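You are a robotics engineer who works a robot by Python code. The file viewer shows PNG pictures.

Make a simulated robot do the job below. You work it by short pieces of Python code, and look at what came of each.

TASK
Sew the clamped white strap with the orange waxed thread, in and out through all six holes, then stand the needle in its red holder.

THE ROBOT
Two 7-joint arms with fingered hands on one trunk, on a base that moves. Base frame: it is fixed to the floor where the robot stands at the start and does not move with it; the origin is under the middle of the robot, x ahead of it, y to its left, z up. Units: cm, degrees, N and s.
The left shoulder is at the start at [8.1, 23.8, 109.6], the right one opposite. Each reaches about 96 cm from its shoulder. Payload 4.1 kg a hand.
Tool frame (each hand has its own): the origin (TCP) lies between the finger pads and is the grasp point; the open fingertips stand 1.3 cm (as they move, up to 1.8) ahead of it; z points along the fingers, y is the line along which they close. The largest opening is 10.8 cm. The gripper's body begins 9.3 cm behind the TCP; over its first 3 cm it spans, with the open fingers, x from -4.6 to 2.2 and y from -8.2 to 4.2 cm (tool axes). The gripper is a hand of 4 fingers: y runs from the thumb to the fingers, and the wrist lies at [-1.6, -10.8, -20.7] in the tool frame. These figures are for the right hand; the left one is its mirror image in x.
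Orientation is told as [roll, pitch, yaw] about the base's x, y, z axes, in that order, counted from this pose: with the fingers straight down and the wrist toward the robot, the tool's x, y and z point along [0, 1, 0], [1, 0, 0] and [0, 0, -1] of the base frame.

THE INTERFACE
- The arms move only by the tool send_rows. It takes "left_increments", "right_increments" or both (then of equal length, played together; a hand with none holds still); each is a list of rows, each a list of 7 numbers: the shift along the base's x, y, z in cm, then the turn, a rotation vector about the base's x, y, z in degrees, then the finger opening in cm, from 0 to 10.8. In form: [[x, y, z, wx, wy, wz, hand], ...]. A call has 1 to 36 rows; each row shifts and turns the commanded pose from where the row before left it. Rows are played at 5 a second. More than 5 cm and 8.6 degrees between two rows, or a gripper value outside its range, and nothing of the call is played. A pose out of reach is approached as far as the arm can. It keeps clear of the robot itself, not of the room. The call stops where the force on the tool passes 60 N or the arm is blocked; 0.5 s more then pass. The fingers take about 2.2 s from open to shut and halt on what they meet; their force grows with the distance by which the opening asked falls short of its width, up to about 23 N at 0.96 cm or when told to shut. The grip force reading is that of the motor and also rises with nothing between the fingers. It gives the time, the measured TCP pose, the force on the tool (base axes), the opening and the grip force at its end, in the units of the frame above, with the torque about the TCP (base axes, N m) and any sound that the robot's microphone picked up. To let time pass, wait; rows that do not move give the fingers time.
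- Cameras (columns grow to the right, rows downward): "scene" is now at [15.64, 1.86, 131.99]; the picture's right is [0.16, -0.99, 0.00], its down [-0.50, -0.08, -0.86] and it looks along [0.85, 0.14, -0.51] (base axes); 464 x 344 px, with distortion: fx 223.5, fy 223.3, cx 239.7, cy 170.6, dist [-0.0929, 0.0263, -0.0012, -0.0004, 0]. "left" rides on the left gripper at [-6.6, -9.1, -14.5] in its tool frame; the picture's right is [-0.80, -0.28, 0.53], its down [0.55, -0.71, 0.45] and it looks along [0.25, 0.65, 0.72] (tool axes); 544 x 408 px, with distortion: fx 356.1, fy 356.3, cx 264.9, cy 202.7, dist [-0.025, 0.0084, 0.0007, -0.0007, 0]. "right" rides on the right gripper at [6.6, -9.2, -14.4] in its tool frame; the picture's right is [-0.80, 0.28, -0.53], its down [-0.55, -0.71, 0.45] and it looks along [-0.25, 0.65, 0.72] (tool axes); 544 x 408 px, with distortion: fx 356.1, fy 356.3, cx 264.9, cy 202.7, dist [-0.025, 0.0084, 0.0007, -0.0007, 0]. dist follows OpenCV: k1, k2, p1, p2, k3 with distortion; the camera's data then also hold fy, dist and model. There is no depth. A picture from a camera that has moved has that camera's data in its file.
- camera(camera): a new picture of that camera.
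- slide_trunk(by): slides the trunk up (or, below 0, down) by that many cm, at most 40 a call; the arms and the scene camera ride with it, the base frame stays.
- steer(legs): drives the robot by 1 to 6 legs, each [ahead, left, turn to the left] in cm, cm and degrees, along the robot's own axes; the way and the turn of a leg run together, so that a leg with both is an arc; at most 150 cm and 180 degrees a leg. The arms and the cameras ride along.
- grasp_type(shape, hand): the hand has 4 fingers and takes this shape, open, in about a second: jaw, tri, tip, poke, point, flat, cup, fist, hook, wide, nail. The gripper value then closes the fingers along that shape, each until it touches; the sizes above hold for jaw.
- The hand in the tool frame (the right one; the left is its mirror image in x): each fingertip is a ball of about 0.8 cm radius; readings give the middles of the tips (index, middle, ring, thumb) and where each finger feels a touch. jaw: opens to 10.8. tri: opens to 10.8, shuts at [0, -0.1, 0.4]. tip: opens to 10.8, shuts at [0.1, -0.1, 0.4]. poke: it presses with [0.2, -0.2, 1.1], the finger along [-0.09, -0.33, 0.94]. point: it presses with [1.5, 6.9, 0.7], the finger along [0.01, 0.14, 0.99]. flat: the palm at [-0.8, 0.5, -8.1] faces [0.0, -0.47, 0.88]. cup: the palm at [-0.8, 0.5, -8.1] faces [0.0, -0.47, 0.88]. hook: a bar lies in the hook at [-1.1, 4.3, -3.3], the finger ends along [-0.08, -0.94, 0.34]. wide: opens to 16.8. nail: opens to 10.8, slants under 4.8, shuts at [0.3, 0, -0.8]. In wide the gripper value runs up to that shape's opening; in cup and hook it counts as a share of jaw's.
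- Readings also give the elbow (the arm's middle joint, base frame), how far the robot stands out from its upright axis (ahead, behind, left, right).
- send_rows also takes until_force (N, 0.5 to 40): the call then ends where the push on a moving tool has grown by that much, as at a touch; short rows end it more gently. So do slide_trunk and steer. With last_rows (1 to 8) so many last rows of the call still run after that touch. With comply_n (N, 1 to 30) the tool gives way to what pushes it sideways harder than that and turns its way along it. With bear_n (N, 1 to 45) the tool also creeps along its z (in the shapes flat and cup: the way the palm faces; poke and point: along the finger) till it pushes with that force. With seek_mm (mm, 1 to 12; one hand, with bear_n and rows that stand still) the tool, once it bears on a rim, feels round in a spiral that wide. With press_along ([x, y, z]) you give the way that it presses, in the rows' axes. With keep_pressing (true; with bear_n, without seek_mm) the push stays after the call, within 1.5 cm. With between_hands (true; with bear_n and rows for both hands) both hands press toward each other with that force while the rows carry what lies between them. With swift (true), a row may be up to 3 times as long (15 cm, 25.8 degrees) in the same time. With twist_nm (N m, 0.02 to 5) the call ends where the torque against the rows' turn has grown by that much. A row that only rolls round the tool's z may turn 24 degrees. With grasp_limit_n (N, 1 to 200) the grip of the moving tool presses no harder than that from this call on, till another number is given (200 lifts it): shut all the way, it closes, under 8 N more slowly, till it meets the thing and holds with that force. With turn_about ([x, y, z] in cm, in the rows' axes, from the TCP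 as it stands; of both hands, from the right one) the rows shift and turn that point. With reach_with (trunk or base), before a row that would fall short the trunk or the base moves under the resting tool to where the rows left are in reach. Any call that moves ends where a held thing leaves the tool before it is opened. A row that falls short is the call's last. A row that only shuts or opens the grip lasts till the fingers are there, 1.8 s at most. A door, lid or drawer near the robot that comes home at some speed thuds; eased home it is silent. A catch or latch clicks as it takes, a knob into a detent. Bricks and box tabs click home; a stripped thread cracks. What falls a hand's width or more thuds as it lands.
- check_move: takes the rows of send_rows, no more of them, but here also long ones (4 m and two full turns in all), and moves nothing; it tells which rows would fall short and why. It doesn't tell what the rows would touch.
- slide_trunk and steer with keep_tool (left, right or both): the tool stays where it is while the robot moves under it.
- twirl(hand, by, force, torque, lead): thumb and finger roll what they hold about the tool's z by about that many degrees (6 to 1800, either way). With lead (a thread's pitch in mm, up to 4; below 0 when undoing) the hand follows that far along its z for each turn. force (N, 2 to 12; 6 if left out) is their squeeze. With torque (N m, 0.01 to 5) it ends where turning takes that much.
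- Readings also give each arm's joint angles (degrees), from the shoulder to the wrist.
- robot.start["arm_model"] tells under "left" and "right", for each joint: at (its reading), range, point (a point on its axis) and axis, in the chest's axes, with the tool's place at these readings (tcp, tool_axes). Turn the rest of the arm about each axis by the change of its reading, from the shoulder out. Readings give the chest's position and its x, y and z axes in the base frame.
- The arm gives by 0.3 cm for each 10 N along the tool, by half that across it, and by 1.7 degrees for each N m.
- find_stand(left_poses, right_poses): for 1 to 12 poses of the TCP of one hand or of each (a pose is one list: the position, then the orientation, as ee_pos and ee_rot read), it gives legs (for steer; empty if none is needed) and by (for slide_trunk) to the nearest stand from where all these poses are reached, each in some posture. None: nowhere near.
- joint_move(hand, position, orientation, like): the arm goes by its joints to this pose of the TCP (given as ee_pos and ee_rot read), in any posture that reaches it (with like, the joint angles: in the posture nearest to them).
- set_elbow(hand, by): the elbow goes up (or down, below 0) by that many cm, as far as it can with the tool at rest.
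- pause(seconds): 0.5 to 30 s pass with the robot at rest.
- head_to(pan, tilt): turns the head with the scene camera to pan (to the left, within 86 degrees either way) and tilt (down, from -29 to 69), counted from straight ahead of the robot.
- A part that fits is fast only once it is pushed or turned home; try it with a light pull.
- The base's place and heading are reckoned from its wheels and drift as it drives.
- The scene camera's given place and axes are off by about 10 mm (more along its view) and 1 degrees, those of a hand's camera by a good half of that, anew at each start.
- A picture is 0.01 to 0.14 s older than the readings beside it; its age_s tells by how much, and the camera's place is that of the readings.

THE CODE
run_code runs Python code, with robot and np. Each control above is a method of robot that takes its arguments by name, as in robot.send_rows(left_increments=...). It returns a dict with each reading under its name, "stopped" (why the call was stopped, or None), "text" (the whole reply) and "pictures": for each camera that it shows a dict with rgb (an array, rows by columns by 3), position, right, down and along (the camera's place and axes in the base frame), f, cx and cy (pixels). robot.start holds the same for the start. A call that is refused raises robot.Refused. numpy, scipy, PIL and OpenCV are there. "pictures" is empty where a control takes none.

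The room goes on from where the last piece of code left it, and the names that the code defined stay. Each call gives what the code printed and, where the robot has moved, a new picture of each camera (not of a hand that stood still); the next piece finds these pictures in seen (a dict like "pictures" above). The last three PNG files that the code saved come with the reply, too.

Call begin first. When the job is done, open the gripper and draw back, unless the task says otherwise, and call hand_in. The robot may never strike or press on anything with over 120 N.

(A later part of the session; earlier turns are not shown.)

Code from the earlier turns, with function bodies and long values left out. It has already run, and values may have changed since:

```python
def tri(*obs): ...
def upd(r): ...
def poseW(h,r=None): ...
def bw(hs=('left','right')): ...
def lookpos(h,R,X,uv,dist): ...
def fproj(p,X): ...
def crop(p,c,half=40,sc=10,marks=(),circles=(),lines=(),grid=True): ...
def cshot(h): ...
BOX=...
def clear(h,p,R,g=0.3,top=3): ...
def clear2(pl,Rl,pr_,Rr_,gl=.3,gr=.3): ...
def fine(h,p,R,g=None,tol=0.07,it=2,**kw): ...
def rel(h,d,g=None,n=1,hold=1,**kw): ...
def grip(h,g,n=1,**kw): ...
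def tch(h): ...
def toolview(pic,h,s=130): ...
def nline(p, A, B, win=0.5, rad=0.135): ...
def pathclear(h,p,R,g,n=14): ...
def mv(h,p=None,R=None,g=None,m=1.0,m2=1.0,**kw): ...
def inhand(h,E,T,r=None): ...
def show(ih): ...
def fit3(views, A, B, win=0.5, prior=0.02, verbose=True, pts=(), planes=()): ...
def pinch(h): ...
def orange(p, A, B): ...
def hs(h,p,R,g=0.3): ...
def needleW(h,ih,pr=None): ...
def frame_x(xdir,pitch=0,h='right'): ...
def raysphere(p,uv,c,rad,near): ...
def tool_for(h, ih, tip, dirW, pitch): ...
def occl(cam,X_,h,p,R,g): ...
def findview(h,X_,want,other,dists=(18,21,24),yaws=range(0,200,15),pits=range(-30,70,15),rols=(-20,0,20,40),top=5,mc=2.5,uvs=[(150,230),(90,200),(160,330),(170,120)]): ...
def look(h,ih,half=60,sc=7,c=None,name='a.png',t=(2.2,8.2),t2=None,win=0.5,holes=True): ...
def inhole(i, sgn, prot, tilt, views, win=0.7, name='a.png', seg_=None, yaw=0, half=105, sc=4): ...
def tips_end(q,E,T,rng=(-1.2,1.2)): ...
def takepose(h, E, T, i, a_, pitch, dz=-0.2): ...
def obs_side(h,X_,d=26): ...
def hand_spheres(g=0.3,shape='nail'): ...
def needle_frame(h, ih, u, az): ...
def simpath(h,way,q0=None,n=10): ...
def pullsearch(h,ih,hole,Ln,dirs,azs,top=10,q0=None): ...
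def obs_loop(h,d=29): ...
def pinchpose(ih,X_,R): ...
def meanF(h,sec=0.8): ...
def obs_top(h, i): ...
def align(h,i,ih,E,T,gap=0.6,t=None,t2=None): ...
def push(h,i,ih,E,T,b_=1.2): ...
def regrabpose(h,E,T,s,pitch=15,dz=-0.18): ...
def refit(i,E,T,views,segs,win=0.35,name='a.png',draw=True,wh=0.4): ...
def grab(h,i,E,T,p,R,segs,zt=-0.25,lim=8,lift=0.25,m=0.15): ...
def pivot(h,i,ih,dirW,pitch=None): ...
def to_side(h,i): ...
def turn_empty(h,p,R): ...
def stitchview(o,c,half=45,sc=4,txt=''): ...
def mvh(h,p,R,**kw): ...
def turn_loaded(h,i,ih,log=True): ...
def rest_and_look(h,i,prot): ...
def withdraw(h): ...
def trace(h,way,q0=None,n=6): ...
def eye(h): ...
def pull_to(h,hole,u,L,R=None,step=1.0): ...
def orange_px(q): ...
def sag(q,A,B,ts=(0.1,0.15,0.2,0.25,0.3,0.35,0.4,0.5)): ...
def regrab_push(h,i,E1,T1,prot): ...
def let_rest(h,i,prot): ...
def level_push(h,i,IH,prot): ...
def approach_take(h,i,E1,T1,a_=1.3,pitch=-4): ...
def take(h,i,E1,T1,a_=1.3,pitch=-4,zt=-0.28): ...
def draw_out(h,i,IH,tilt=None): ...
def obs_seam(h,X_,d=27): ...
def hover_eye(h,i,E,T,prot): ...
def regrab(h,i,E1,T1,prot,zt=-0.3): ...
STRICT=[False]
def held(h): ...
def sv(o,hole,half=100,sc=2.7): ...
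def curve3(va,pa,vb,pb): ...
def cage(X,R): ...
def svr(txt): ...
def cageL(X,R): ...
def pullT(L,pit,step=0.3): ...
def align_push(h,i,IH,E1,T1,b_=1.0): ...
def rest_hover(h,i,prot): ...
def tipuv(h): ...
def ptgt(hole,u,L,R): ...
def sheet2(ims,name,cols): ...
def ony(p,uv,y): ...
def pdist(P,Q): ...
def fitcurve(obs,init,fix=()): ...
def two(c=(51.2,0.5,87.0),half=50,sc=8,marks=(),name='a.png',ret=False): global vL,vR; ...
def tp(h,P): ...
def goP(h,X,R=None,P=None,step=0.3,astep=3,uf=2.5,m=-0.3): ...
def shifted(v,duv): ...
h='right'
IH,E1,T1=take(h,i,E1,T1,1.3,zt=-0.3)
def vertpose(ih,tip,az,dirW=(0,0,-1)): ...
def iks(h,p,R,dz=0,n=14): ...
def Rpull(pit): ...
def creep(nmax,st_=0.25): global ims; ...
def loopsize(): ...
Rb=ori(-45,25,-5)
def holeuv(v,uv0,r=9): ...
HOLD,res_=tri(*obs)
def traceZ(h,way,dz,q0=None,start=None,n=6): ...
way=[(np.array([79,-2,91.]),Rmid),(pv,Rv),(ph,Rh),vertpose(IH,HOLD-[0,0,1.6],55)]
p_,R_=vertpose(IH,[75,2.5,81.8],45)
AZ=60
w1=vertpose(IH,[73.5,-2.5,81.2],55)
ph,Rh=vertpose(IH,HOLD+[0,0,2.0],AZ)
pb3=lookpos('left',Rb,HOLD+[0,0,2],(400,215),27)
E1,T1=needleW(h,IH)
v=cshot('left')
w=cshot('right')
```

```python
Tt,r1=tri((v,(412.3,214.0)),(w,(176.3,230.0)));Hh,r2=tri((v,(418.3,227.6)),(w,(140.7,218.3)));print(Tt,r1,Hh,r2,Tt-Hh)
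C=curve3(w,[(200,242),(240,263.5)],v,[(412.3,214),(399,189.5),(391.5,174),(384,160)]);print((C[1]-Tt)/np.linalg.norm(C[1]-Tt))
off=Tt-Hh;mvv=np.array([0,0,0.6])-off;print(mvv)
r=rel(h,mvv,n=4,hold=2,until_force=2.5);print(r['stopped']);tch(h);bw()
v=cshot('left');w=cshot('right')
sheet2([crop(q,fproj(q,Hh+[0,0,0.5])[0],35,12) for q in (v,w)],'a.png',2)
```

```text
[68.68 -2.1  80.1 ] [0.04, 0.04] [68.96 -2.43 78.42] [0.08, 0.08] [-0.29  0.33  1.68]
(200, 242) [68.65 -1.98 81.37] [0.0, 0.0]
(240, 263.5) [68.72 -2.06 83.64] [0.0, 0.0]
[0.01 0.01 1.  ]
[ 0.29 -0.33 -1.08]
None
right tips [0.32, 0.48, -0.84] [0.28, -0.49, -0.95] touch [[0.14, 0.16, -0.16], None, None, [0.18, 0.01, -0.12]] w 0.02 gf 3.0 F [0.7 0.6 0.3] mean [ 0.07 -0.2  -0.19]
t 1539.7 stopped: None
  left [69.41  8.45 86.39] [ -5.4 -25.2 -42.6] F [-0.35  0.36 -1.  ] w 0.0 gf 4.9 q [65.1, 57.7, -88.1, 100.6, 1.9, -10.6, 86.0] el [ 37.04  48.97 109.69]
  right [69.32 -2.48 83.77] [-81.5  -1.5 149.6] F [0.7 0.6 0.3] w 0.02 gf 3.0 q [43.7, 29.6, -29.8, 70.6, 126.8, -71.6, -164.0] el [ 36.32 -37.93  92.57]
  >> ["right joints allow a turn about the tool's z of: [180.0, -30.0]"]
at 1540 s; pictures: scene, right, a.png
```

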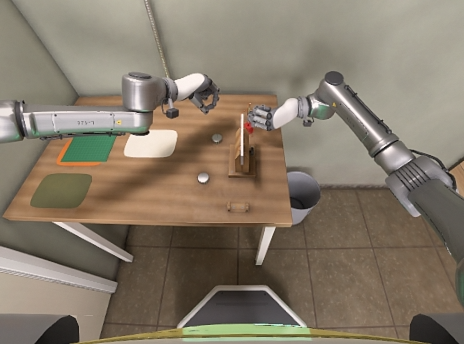

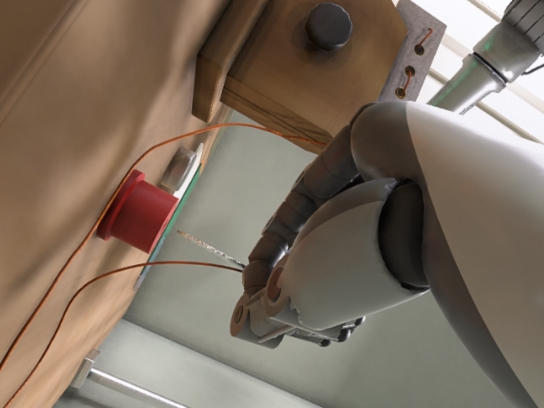

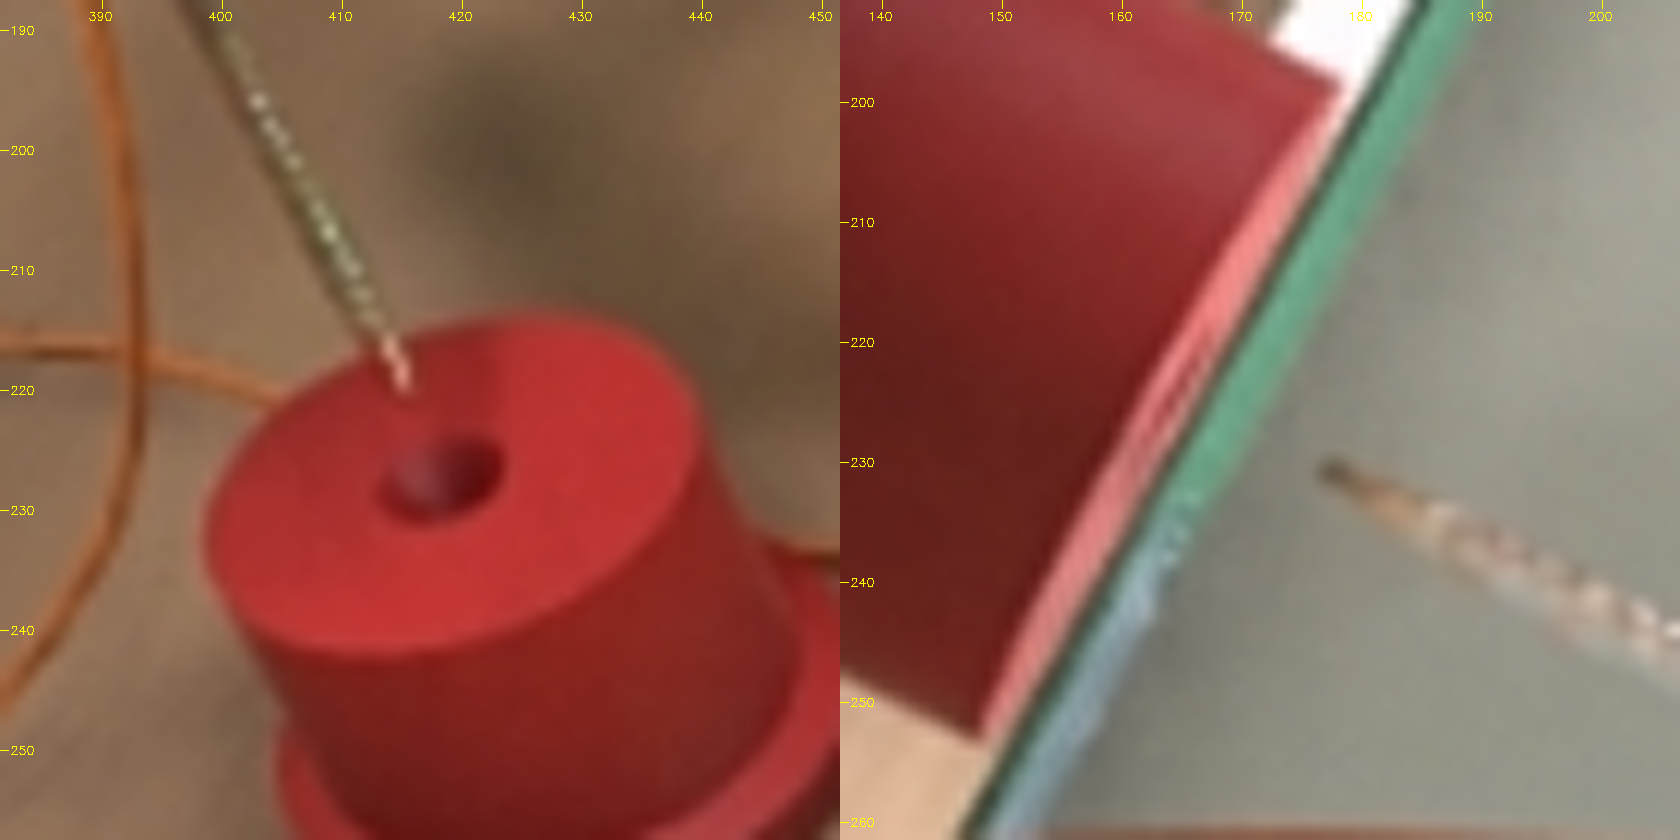

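```python
Tt,r1=tri((v,(415.3,220.3)),(w,(176.5,230.3)));Hh,r2=tri((v,(418.3,227.6)),(w,(163.7,224.5)));off=Tt-Hh;print(off)
z0=poseW(h)[0][2]
r=rel(h,[-0.5*off[0],-0.5*off[1],-(off[2]+1.8)],n=10,hold=2,until_force=2.0);print(r['stopped'],'depth',z0-poseW(h)[0][2]-off[2]);tch(h);bw()
v=cshot('left');w=cshot('right')
sheet2([crop(q,fproj(q,Hh+[0,0,1.5])[0],70,6) for q in (v,w)],'a.png',2)
```

```text
[-0.02 -0.06  0.68]
None depth 1.9143840970911583
right tips [0.32, 0.48, -0.84] [0.28, -0.49, -0.95] touch [[0.21, 0.14, -0.14], None, None, [0.14, 0.0, 0.01]] w 0.02 gf 3.8 F [-0.44 -0.24 -0.5 ] mean [-0.17  0.24  0.04]
t 1545.1 stopped: None
  left [69.41  8.45 86.38] [ -5.4 -25.2 -42.6] F [ 0.09  0.59 -0.2 ] w 0.0 gf 5.4 q [65.1, 57.7, -88.1, 100.6, 1.9, -10.6, 86.0] el [ 37.04  48.97 109.69]
  right [69.2  -2.41 81.18] [-81.4  -1.5 149.6] F [-0.44 -0.24 -0.5 ] w 0.02 gf 3.8 q [43.1, 27.6, -29.4, 66.6, 125.7, -73.3, -167.1] el [ 36.25 -36.52  91.79]
  >> ["right joints allow a turn about the tool's z of: [180.0, -20.0]"]
at 1545 s; pictures: scene, right, a.png
```

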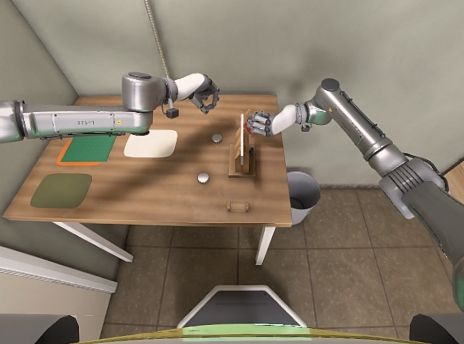

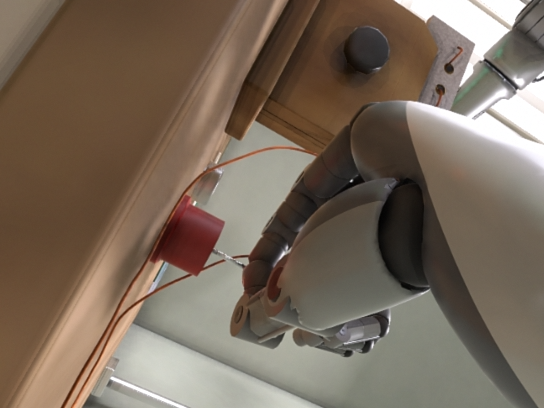

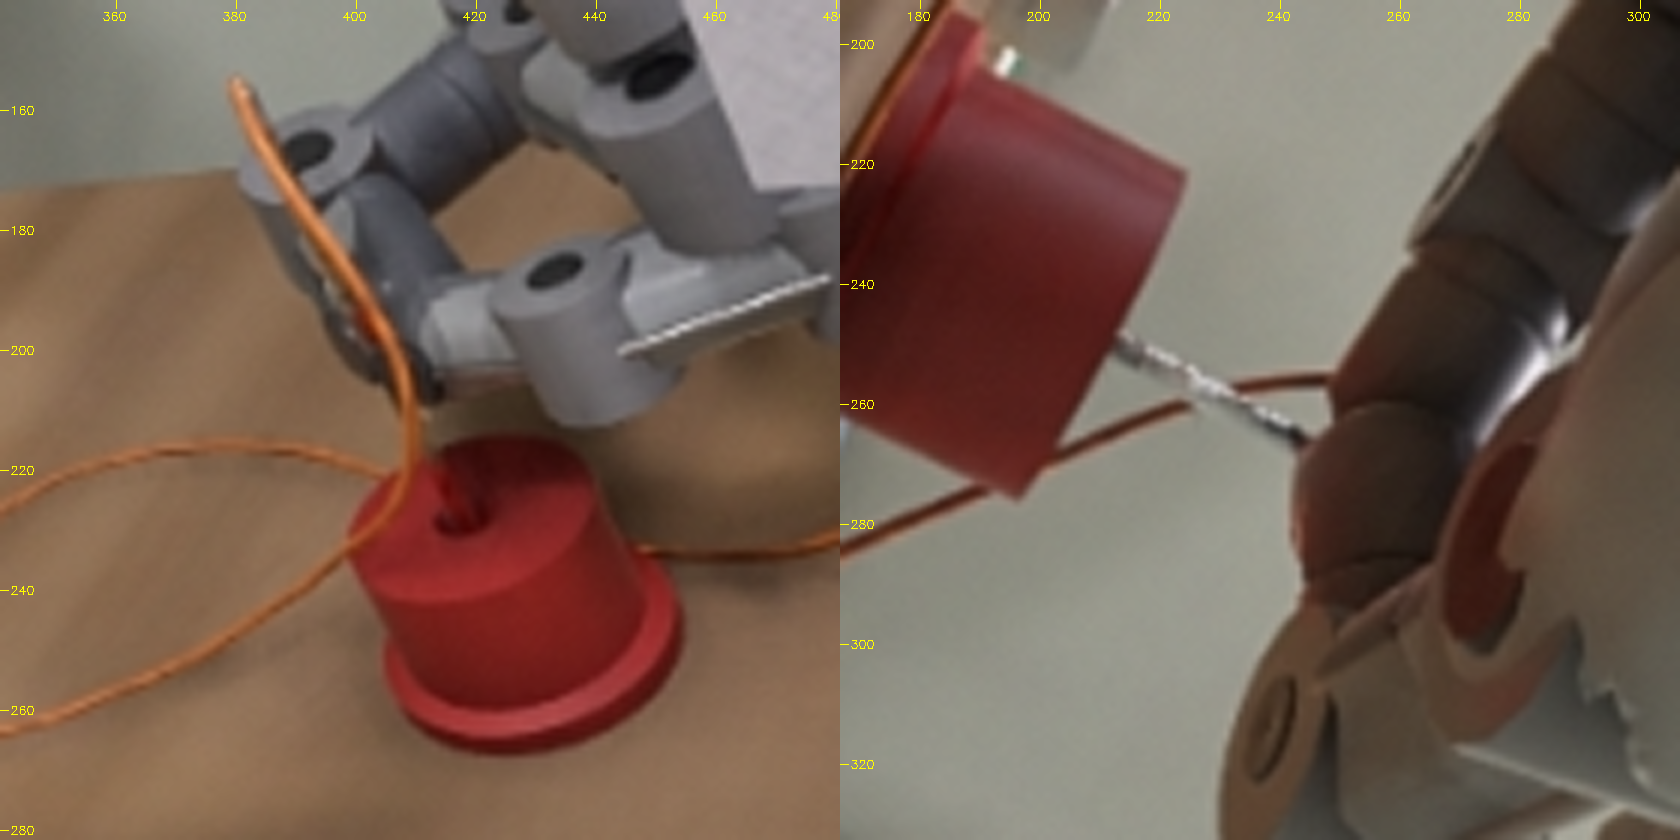

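```python
r=rel(h,[0,0,-0.45],n=5,hold=2,until_force=1.5);print(r['stopped'],'depth',z0-poseW(h)[0][2]-off[2]);tch(h)
STRICT[0]=False
grip(h,1.6,2);upd(robot.pause(seconds=1.0));tch(h)
v=cshot('left');w=cshot('right')
sheet2([crop(q,fproj(q,Hh+[0,0,2.5])[0],70,6) for q in (v,w)],'a.png',2)
p,R=poseW(h);zt=R[:,2].copy();zt[2]=0;zt/=np.linalg.norm(zt);print(zt,[clear(h,p-zt*t+[0.25*t,0,0.15*t],R,1.6,2) for t in (0,1,2,4,6)])
```

```text
STOPPED stopped in row 5 (right hand): the force on the tool changed by as much as was asked; the commanded pose now lies on the row's line, as far along as the tool got
stopped in row 5 (right hand): the force on the tool changed by as much as was asked; the commanded pose now lies on the row's line, as far along as the tool got depth 2.1843840970911685
right tips [0.32, 0.48, -0.84] [0.28, -0.49, -0.95] touch [[0.2, 0.11, -0.13], None, None, [0.21, -0.02, -0.1]] w 0.02 gf 4.3 F [-2.25 -0.17  0.4 ] mean None
right tips [0.21, 1.6, -0.7] [0.07, -1.53, -0.95] touch None w 1.66 gf 0.1 F [ 0.05 -1.02 -0.6 ] mean [-0.13  0.21 -0.21]
[0.5  0.86 0.  ] [[(1.39, 'holder'), (1.67, 'clamp')], [(1.61, 'holder'), (1.8, 'clamp')], [(1.83, 'holder'), (2.19, 'clamp')], [(2.53, 'holder'), (3.44, 'clamp')], [(3.88, 'holder'), (4.69, 'table')]]
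at 1552 s; pictures: scene, right, a.png
```

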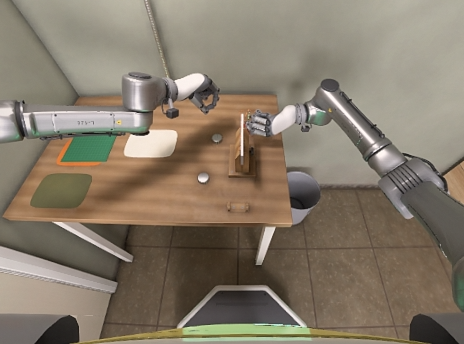

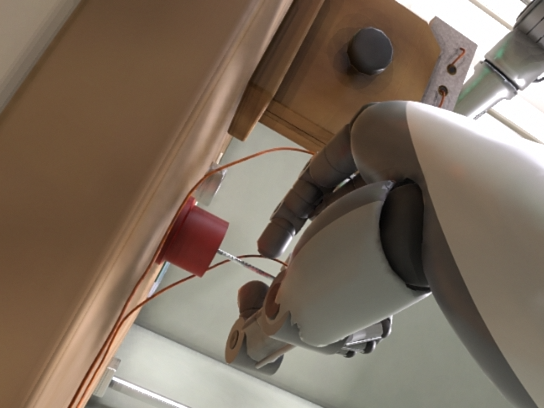

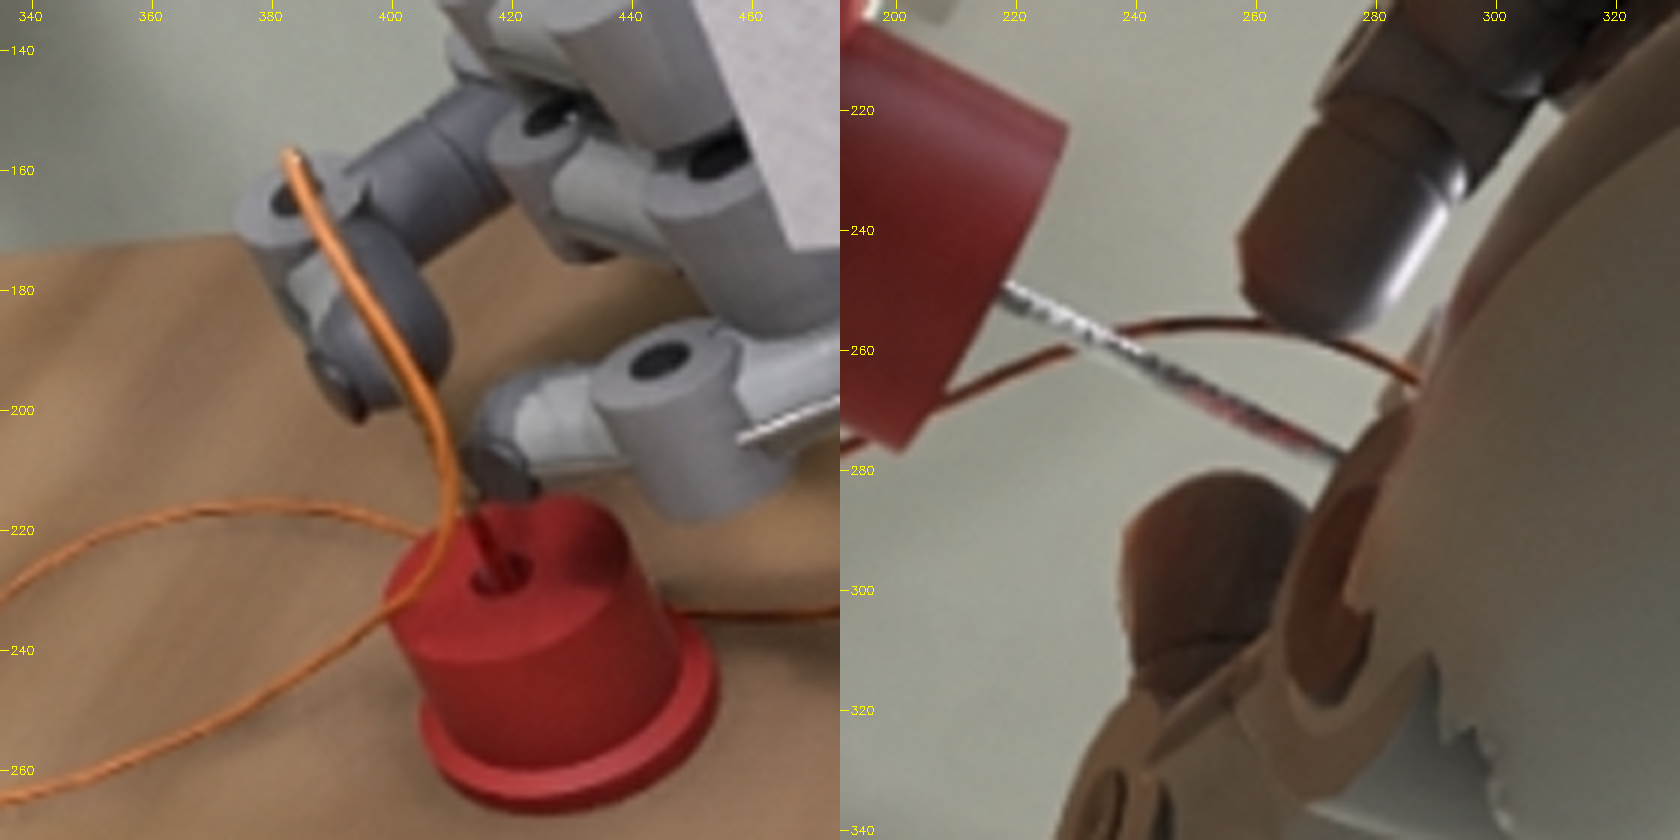

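```python
r=rel(h,[-0.15,-1.3,0.2],n=5,hold=1,until_force=2.5);print(r['stopped']);w1_=cshot('right');v1_=cshot('left')
r=rel(h,[1.2,-3.5,1.0],n=7,hold=1,until_force=2.5);print(r['stopped'])
r=rel(h,[0.5,-4,4],n=6,hold=2);tch(h);bw()
v=cshot('left');w=cshot('right')
sheet2([crop(q,fproj(q,Hh+[0,0,2.5])[0],90,4.6) for q in (v,w)],'a.png',2)
```

```text
None
None
right tips [0.21, 1.6, -0.7] [0.07, -1.53, -0.95] touch None w 1.66 gf 0.1 F [ 0.65 -0.4  -0.3 ] mean [0.39 0.07 0.36]
t 1559.6 stopped: None
  left [69.41  8.44 86.38] [ -5.4 -25.2 -42.6] F [-0.37  0.26  1.  ] w 0.0 gf 5.1 q [65.2, 57.7, -88.2, 100.7, 2.0, -10.6, 86.0] el [ 37.04  48.97 109.69]
  right [ 70.91 -11.32  86.16] [-81.4  -1.5 149.6] F [ 0.65 -0.4  -0.3 ] w 1.66 gf 0.1 q [44.7, 35.1, -24.5, 65.4, 129.8, -81.5, -164.9] el [ 36.48 -40.98  94.77]
  >> ["right joints allow a turn about the tool's z of: [180.0, -20.0]"]
at 1560 s; pictures: scene, right, a.png
```

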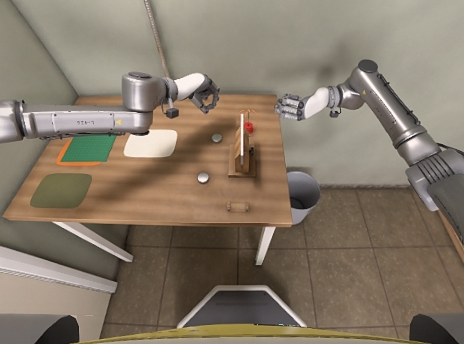

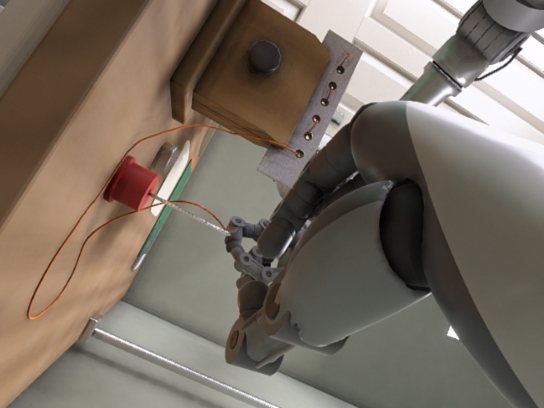

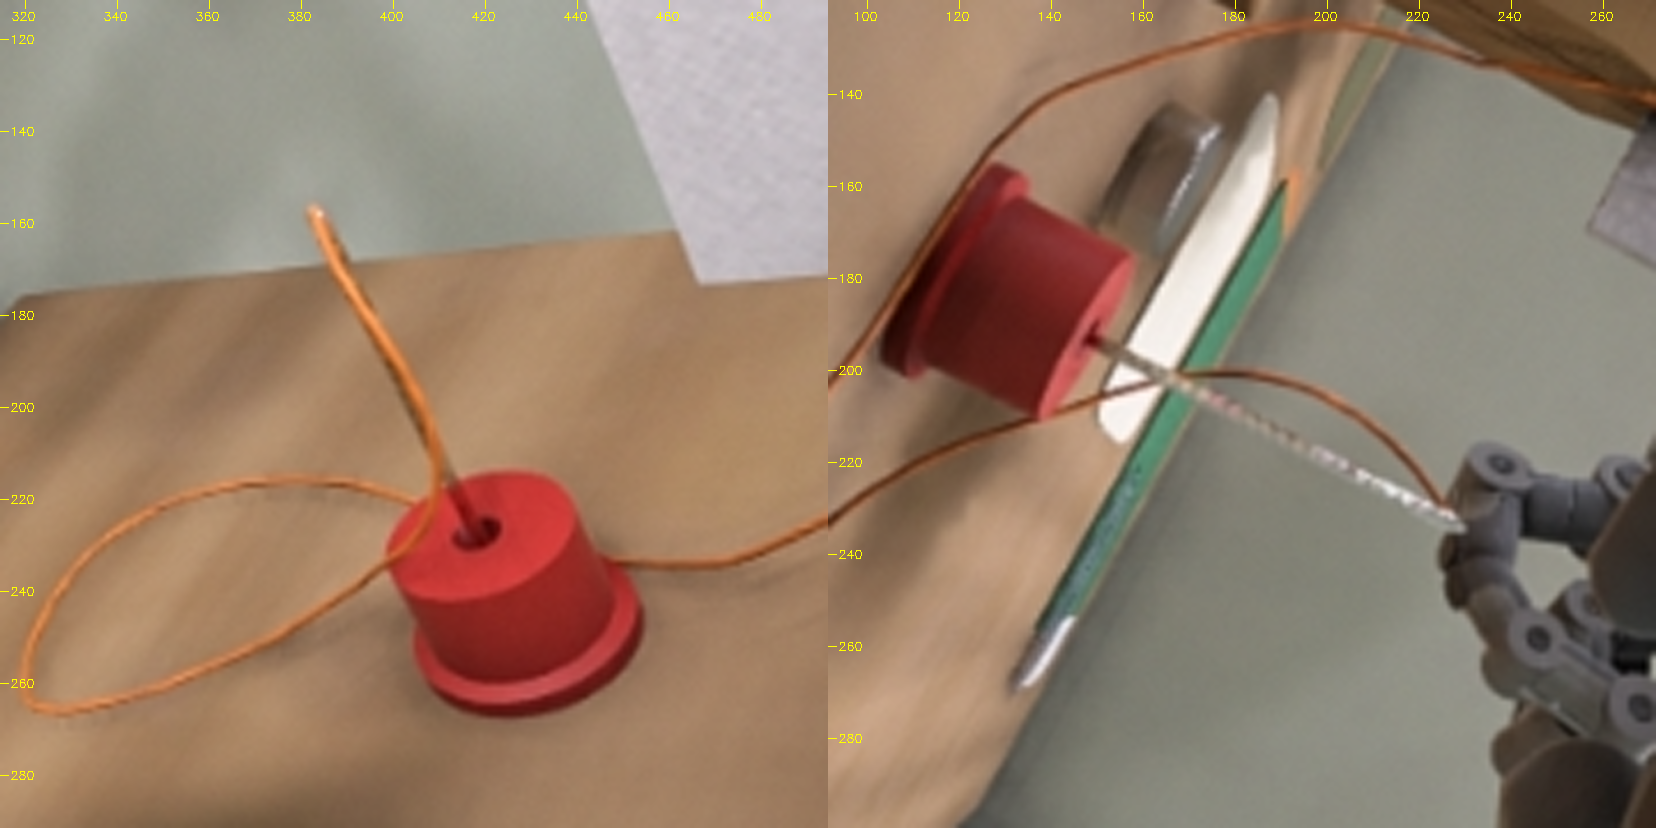

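```python
BOX['needle']=([68,-3.5,78],[70,-1.4,85.5])
p,R=poseW('right');pr2=lookpos('right',R,[56,-0.7,86],(225,120),29);print(pr2,clear('right',pr2,R,1.6));trace('right',[(p+[0,-5,2],R),(pr2,R)])
mv('right',p+[0,-5,2],R,step=1.5);mv('right',pr2,R,step=1.5,m=2)
pl2=lookpos('left',Rb,[56,0.1,86],(400,215),29);print(pl2);p,R=poseW('left');mv('left',p+[-1,4,4],Rb,g=1.6,step=1.5);mv('left',pl2,Rb,step=1.5,m=2)
upd(robot.pause(seconds=10))
v=cshot('left');w=cshot('right')
sheet2([crop(q,fproj(q,[55.5,-0.3,86.5])[0],105,4,grid=False) for q in (v,w)],'a.png',2)
```

```text
[ 65.37 -10.35  91.92] [(8.95, 'strap'), (9.4, 'needle'), (9.71, 'clampT')]
[ 71. -16.  88.] q [  42.   29.   -3.   65.  114.  -96. -157.] margin 9 err 0.0 q6 [-85, -88, -91, -93, -94, -96] el [ 36. -39.  92.] [(5.7, 'rail')]
[ 65. -10.  92.] q [  33.   25.   -1.   90.  111.  -89. -143.] margin 17 err 0.0 q6 [-95, -94, -92, -91, -90, -89] el [ 32. -38.  87.] [(9.19, 'strap')]
[55.44 12.23 93.06]
at 1579 s; pictures: scene, right, left, a.png
```

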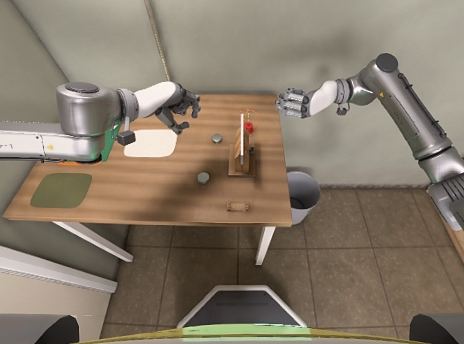

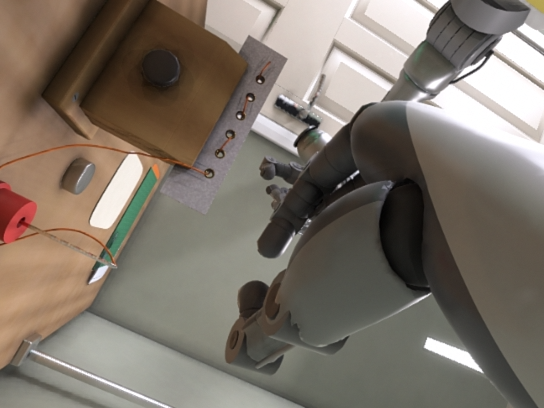

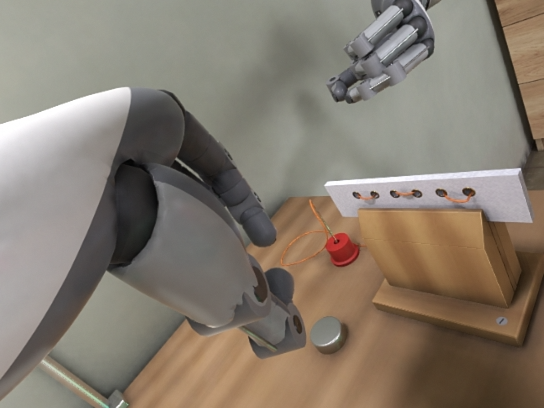

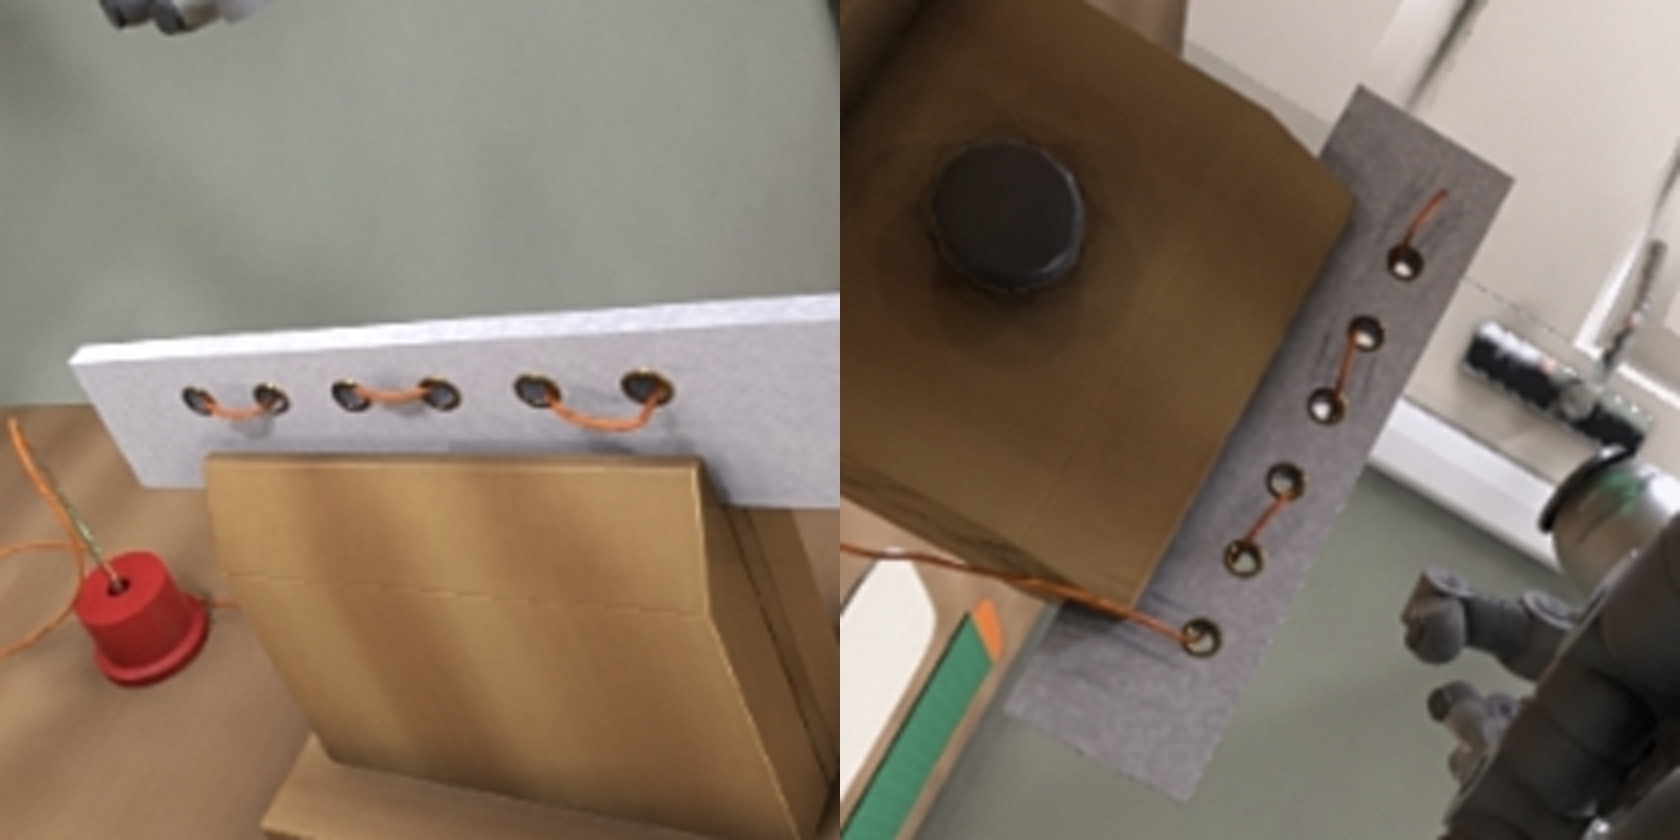

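```python
p,R=poseW('right');trace('right',[(p+[-7,-8,6],R)]);mv('right',p+[-7,-8,6],R,step=2,m=3);grip('right',7,1)
p,R=poseW('left');mv('left',p+[-2,7,7],R,step=2,m=3);grip('left',7,1)
upd(robot.pause(seconds=5));bw()
v=cshot('left');w=cshot('right')
sheet2([crop(q,fproj(q,[60,-1,84])[0],110,3.8,grid=False) for q in (v,w)],'a.png',2)
```

```text
[ 58. -18.  98.] q [  26.   38.    4.  104.  124.  -87. -135.] margin 24 err 0.0 q6 [-76, -79, -82, -84, -86, -87] el [ 26. -46.  89.] [(16.73, 'rail')]
t 1591.1 stopped: None
  left [ 53.18  19.34 100.14] [ -5.6 -24.7 -42.4] F [ 0.77  1.1  -0.9 ] w 7.02 gf 0.0 q [75.4, 93.6, -95.0, 135.7, 8.7, -9.6, 84.5] el [ 20.32  59.1  123.48]
  right [ 58.46 -18.27  98.24] [-81.6  -1.5 149.7] F [-0.18  0.84 -0.1 ] w 6.95 gf 0.1 q [28.8, 53.0, -10.8, 102.2, 138.0, -74.6, -146.5] el [ 25.55 -52.57  96.23]
at 1591 s; pictures: scene, right, left, a.png
```

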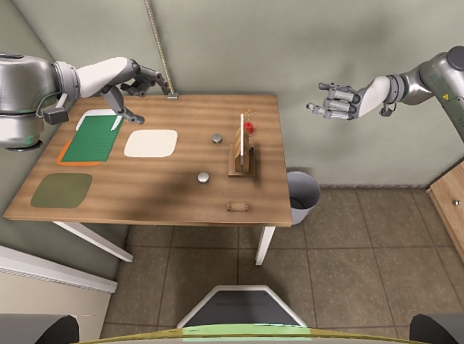

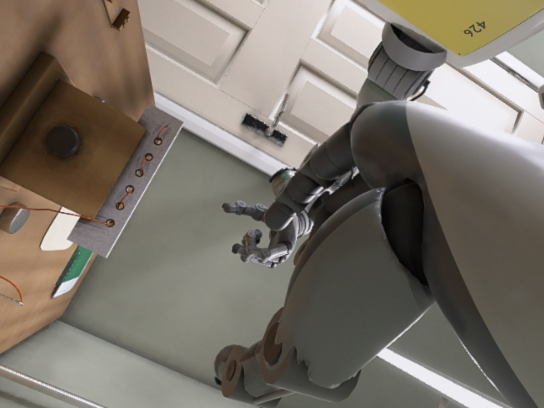

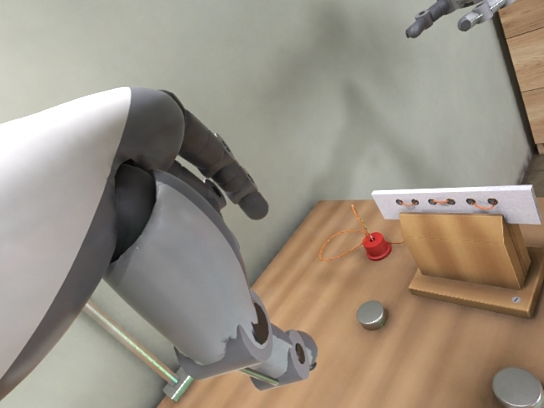

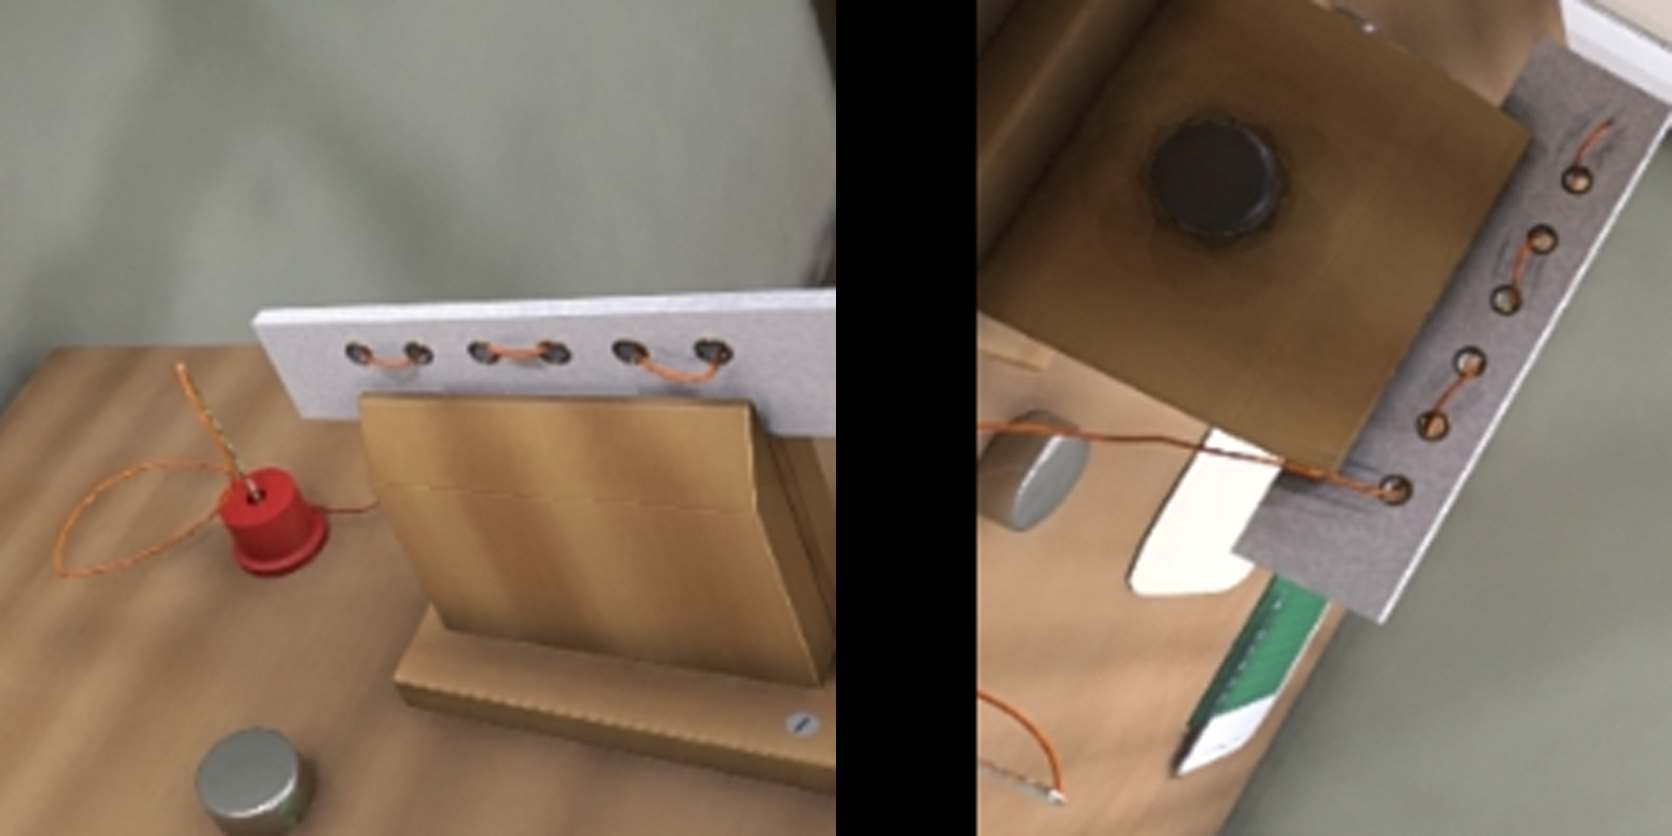

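Request:
hand_in()

```text
Handed in.
```

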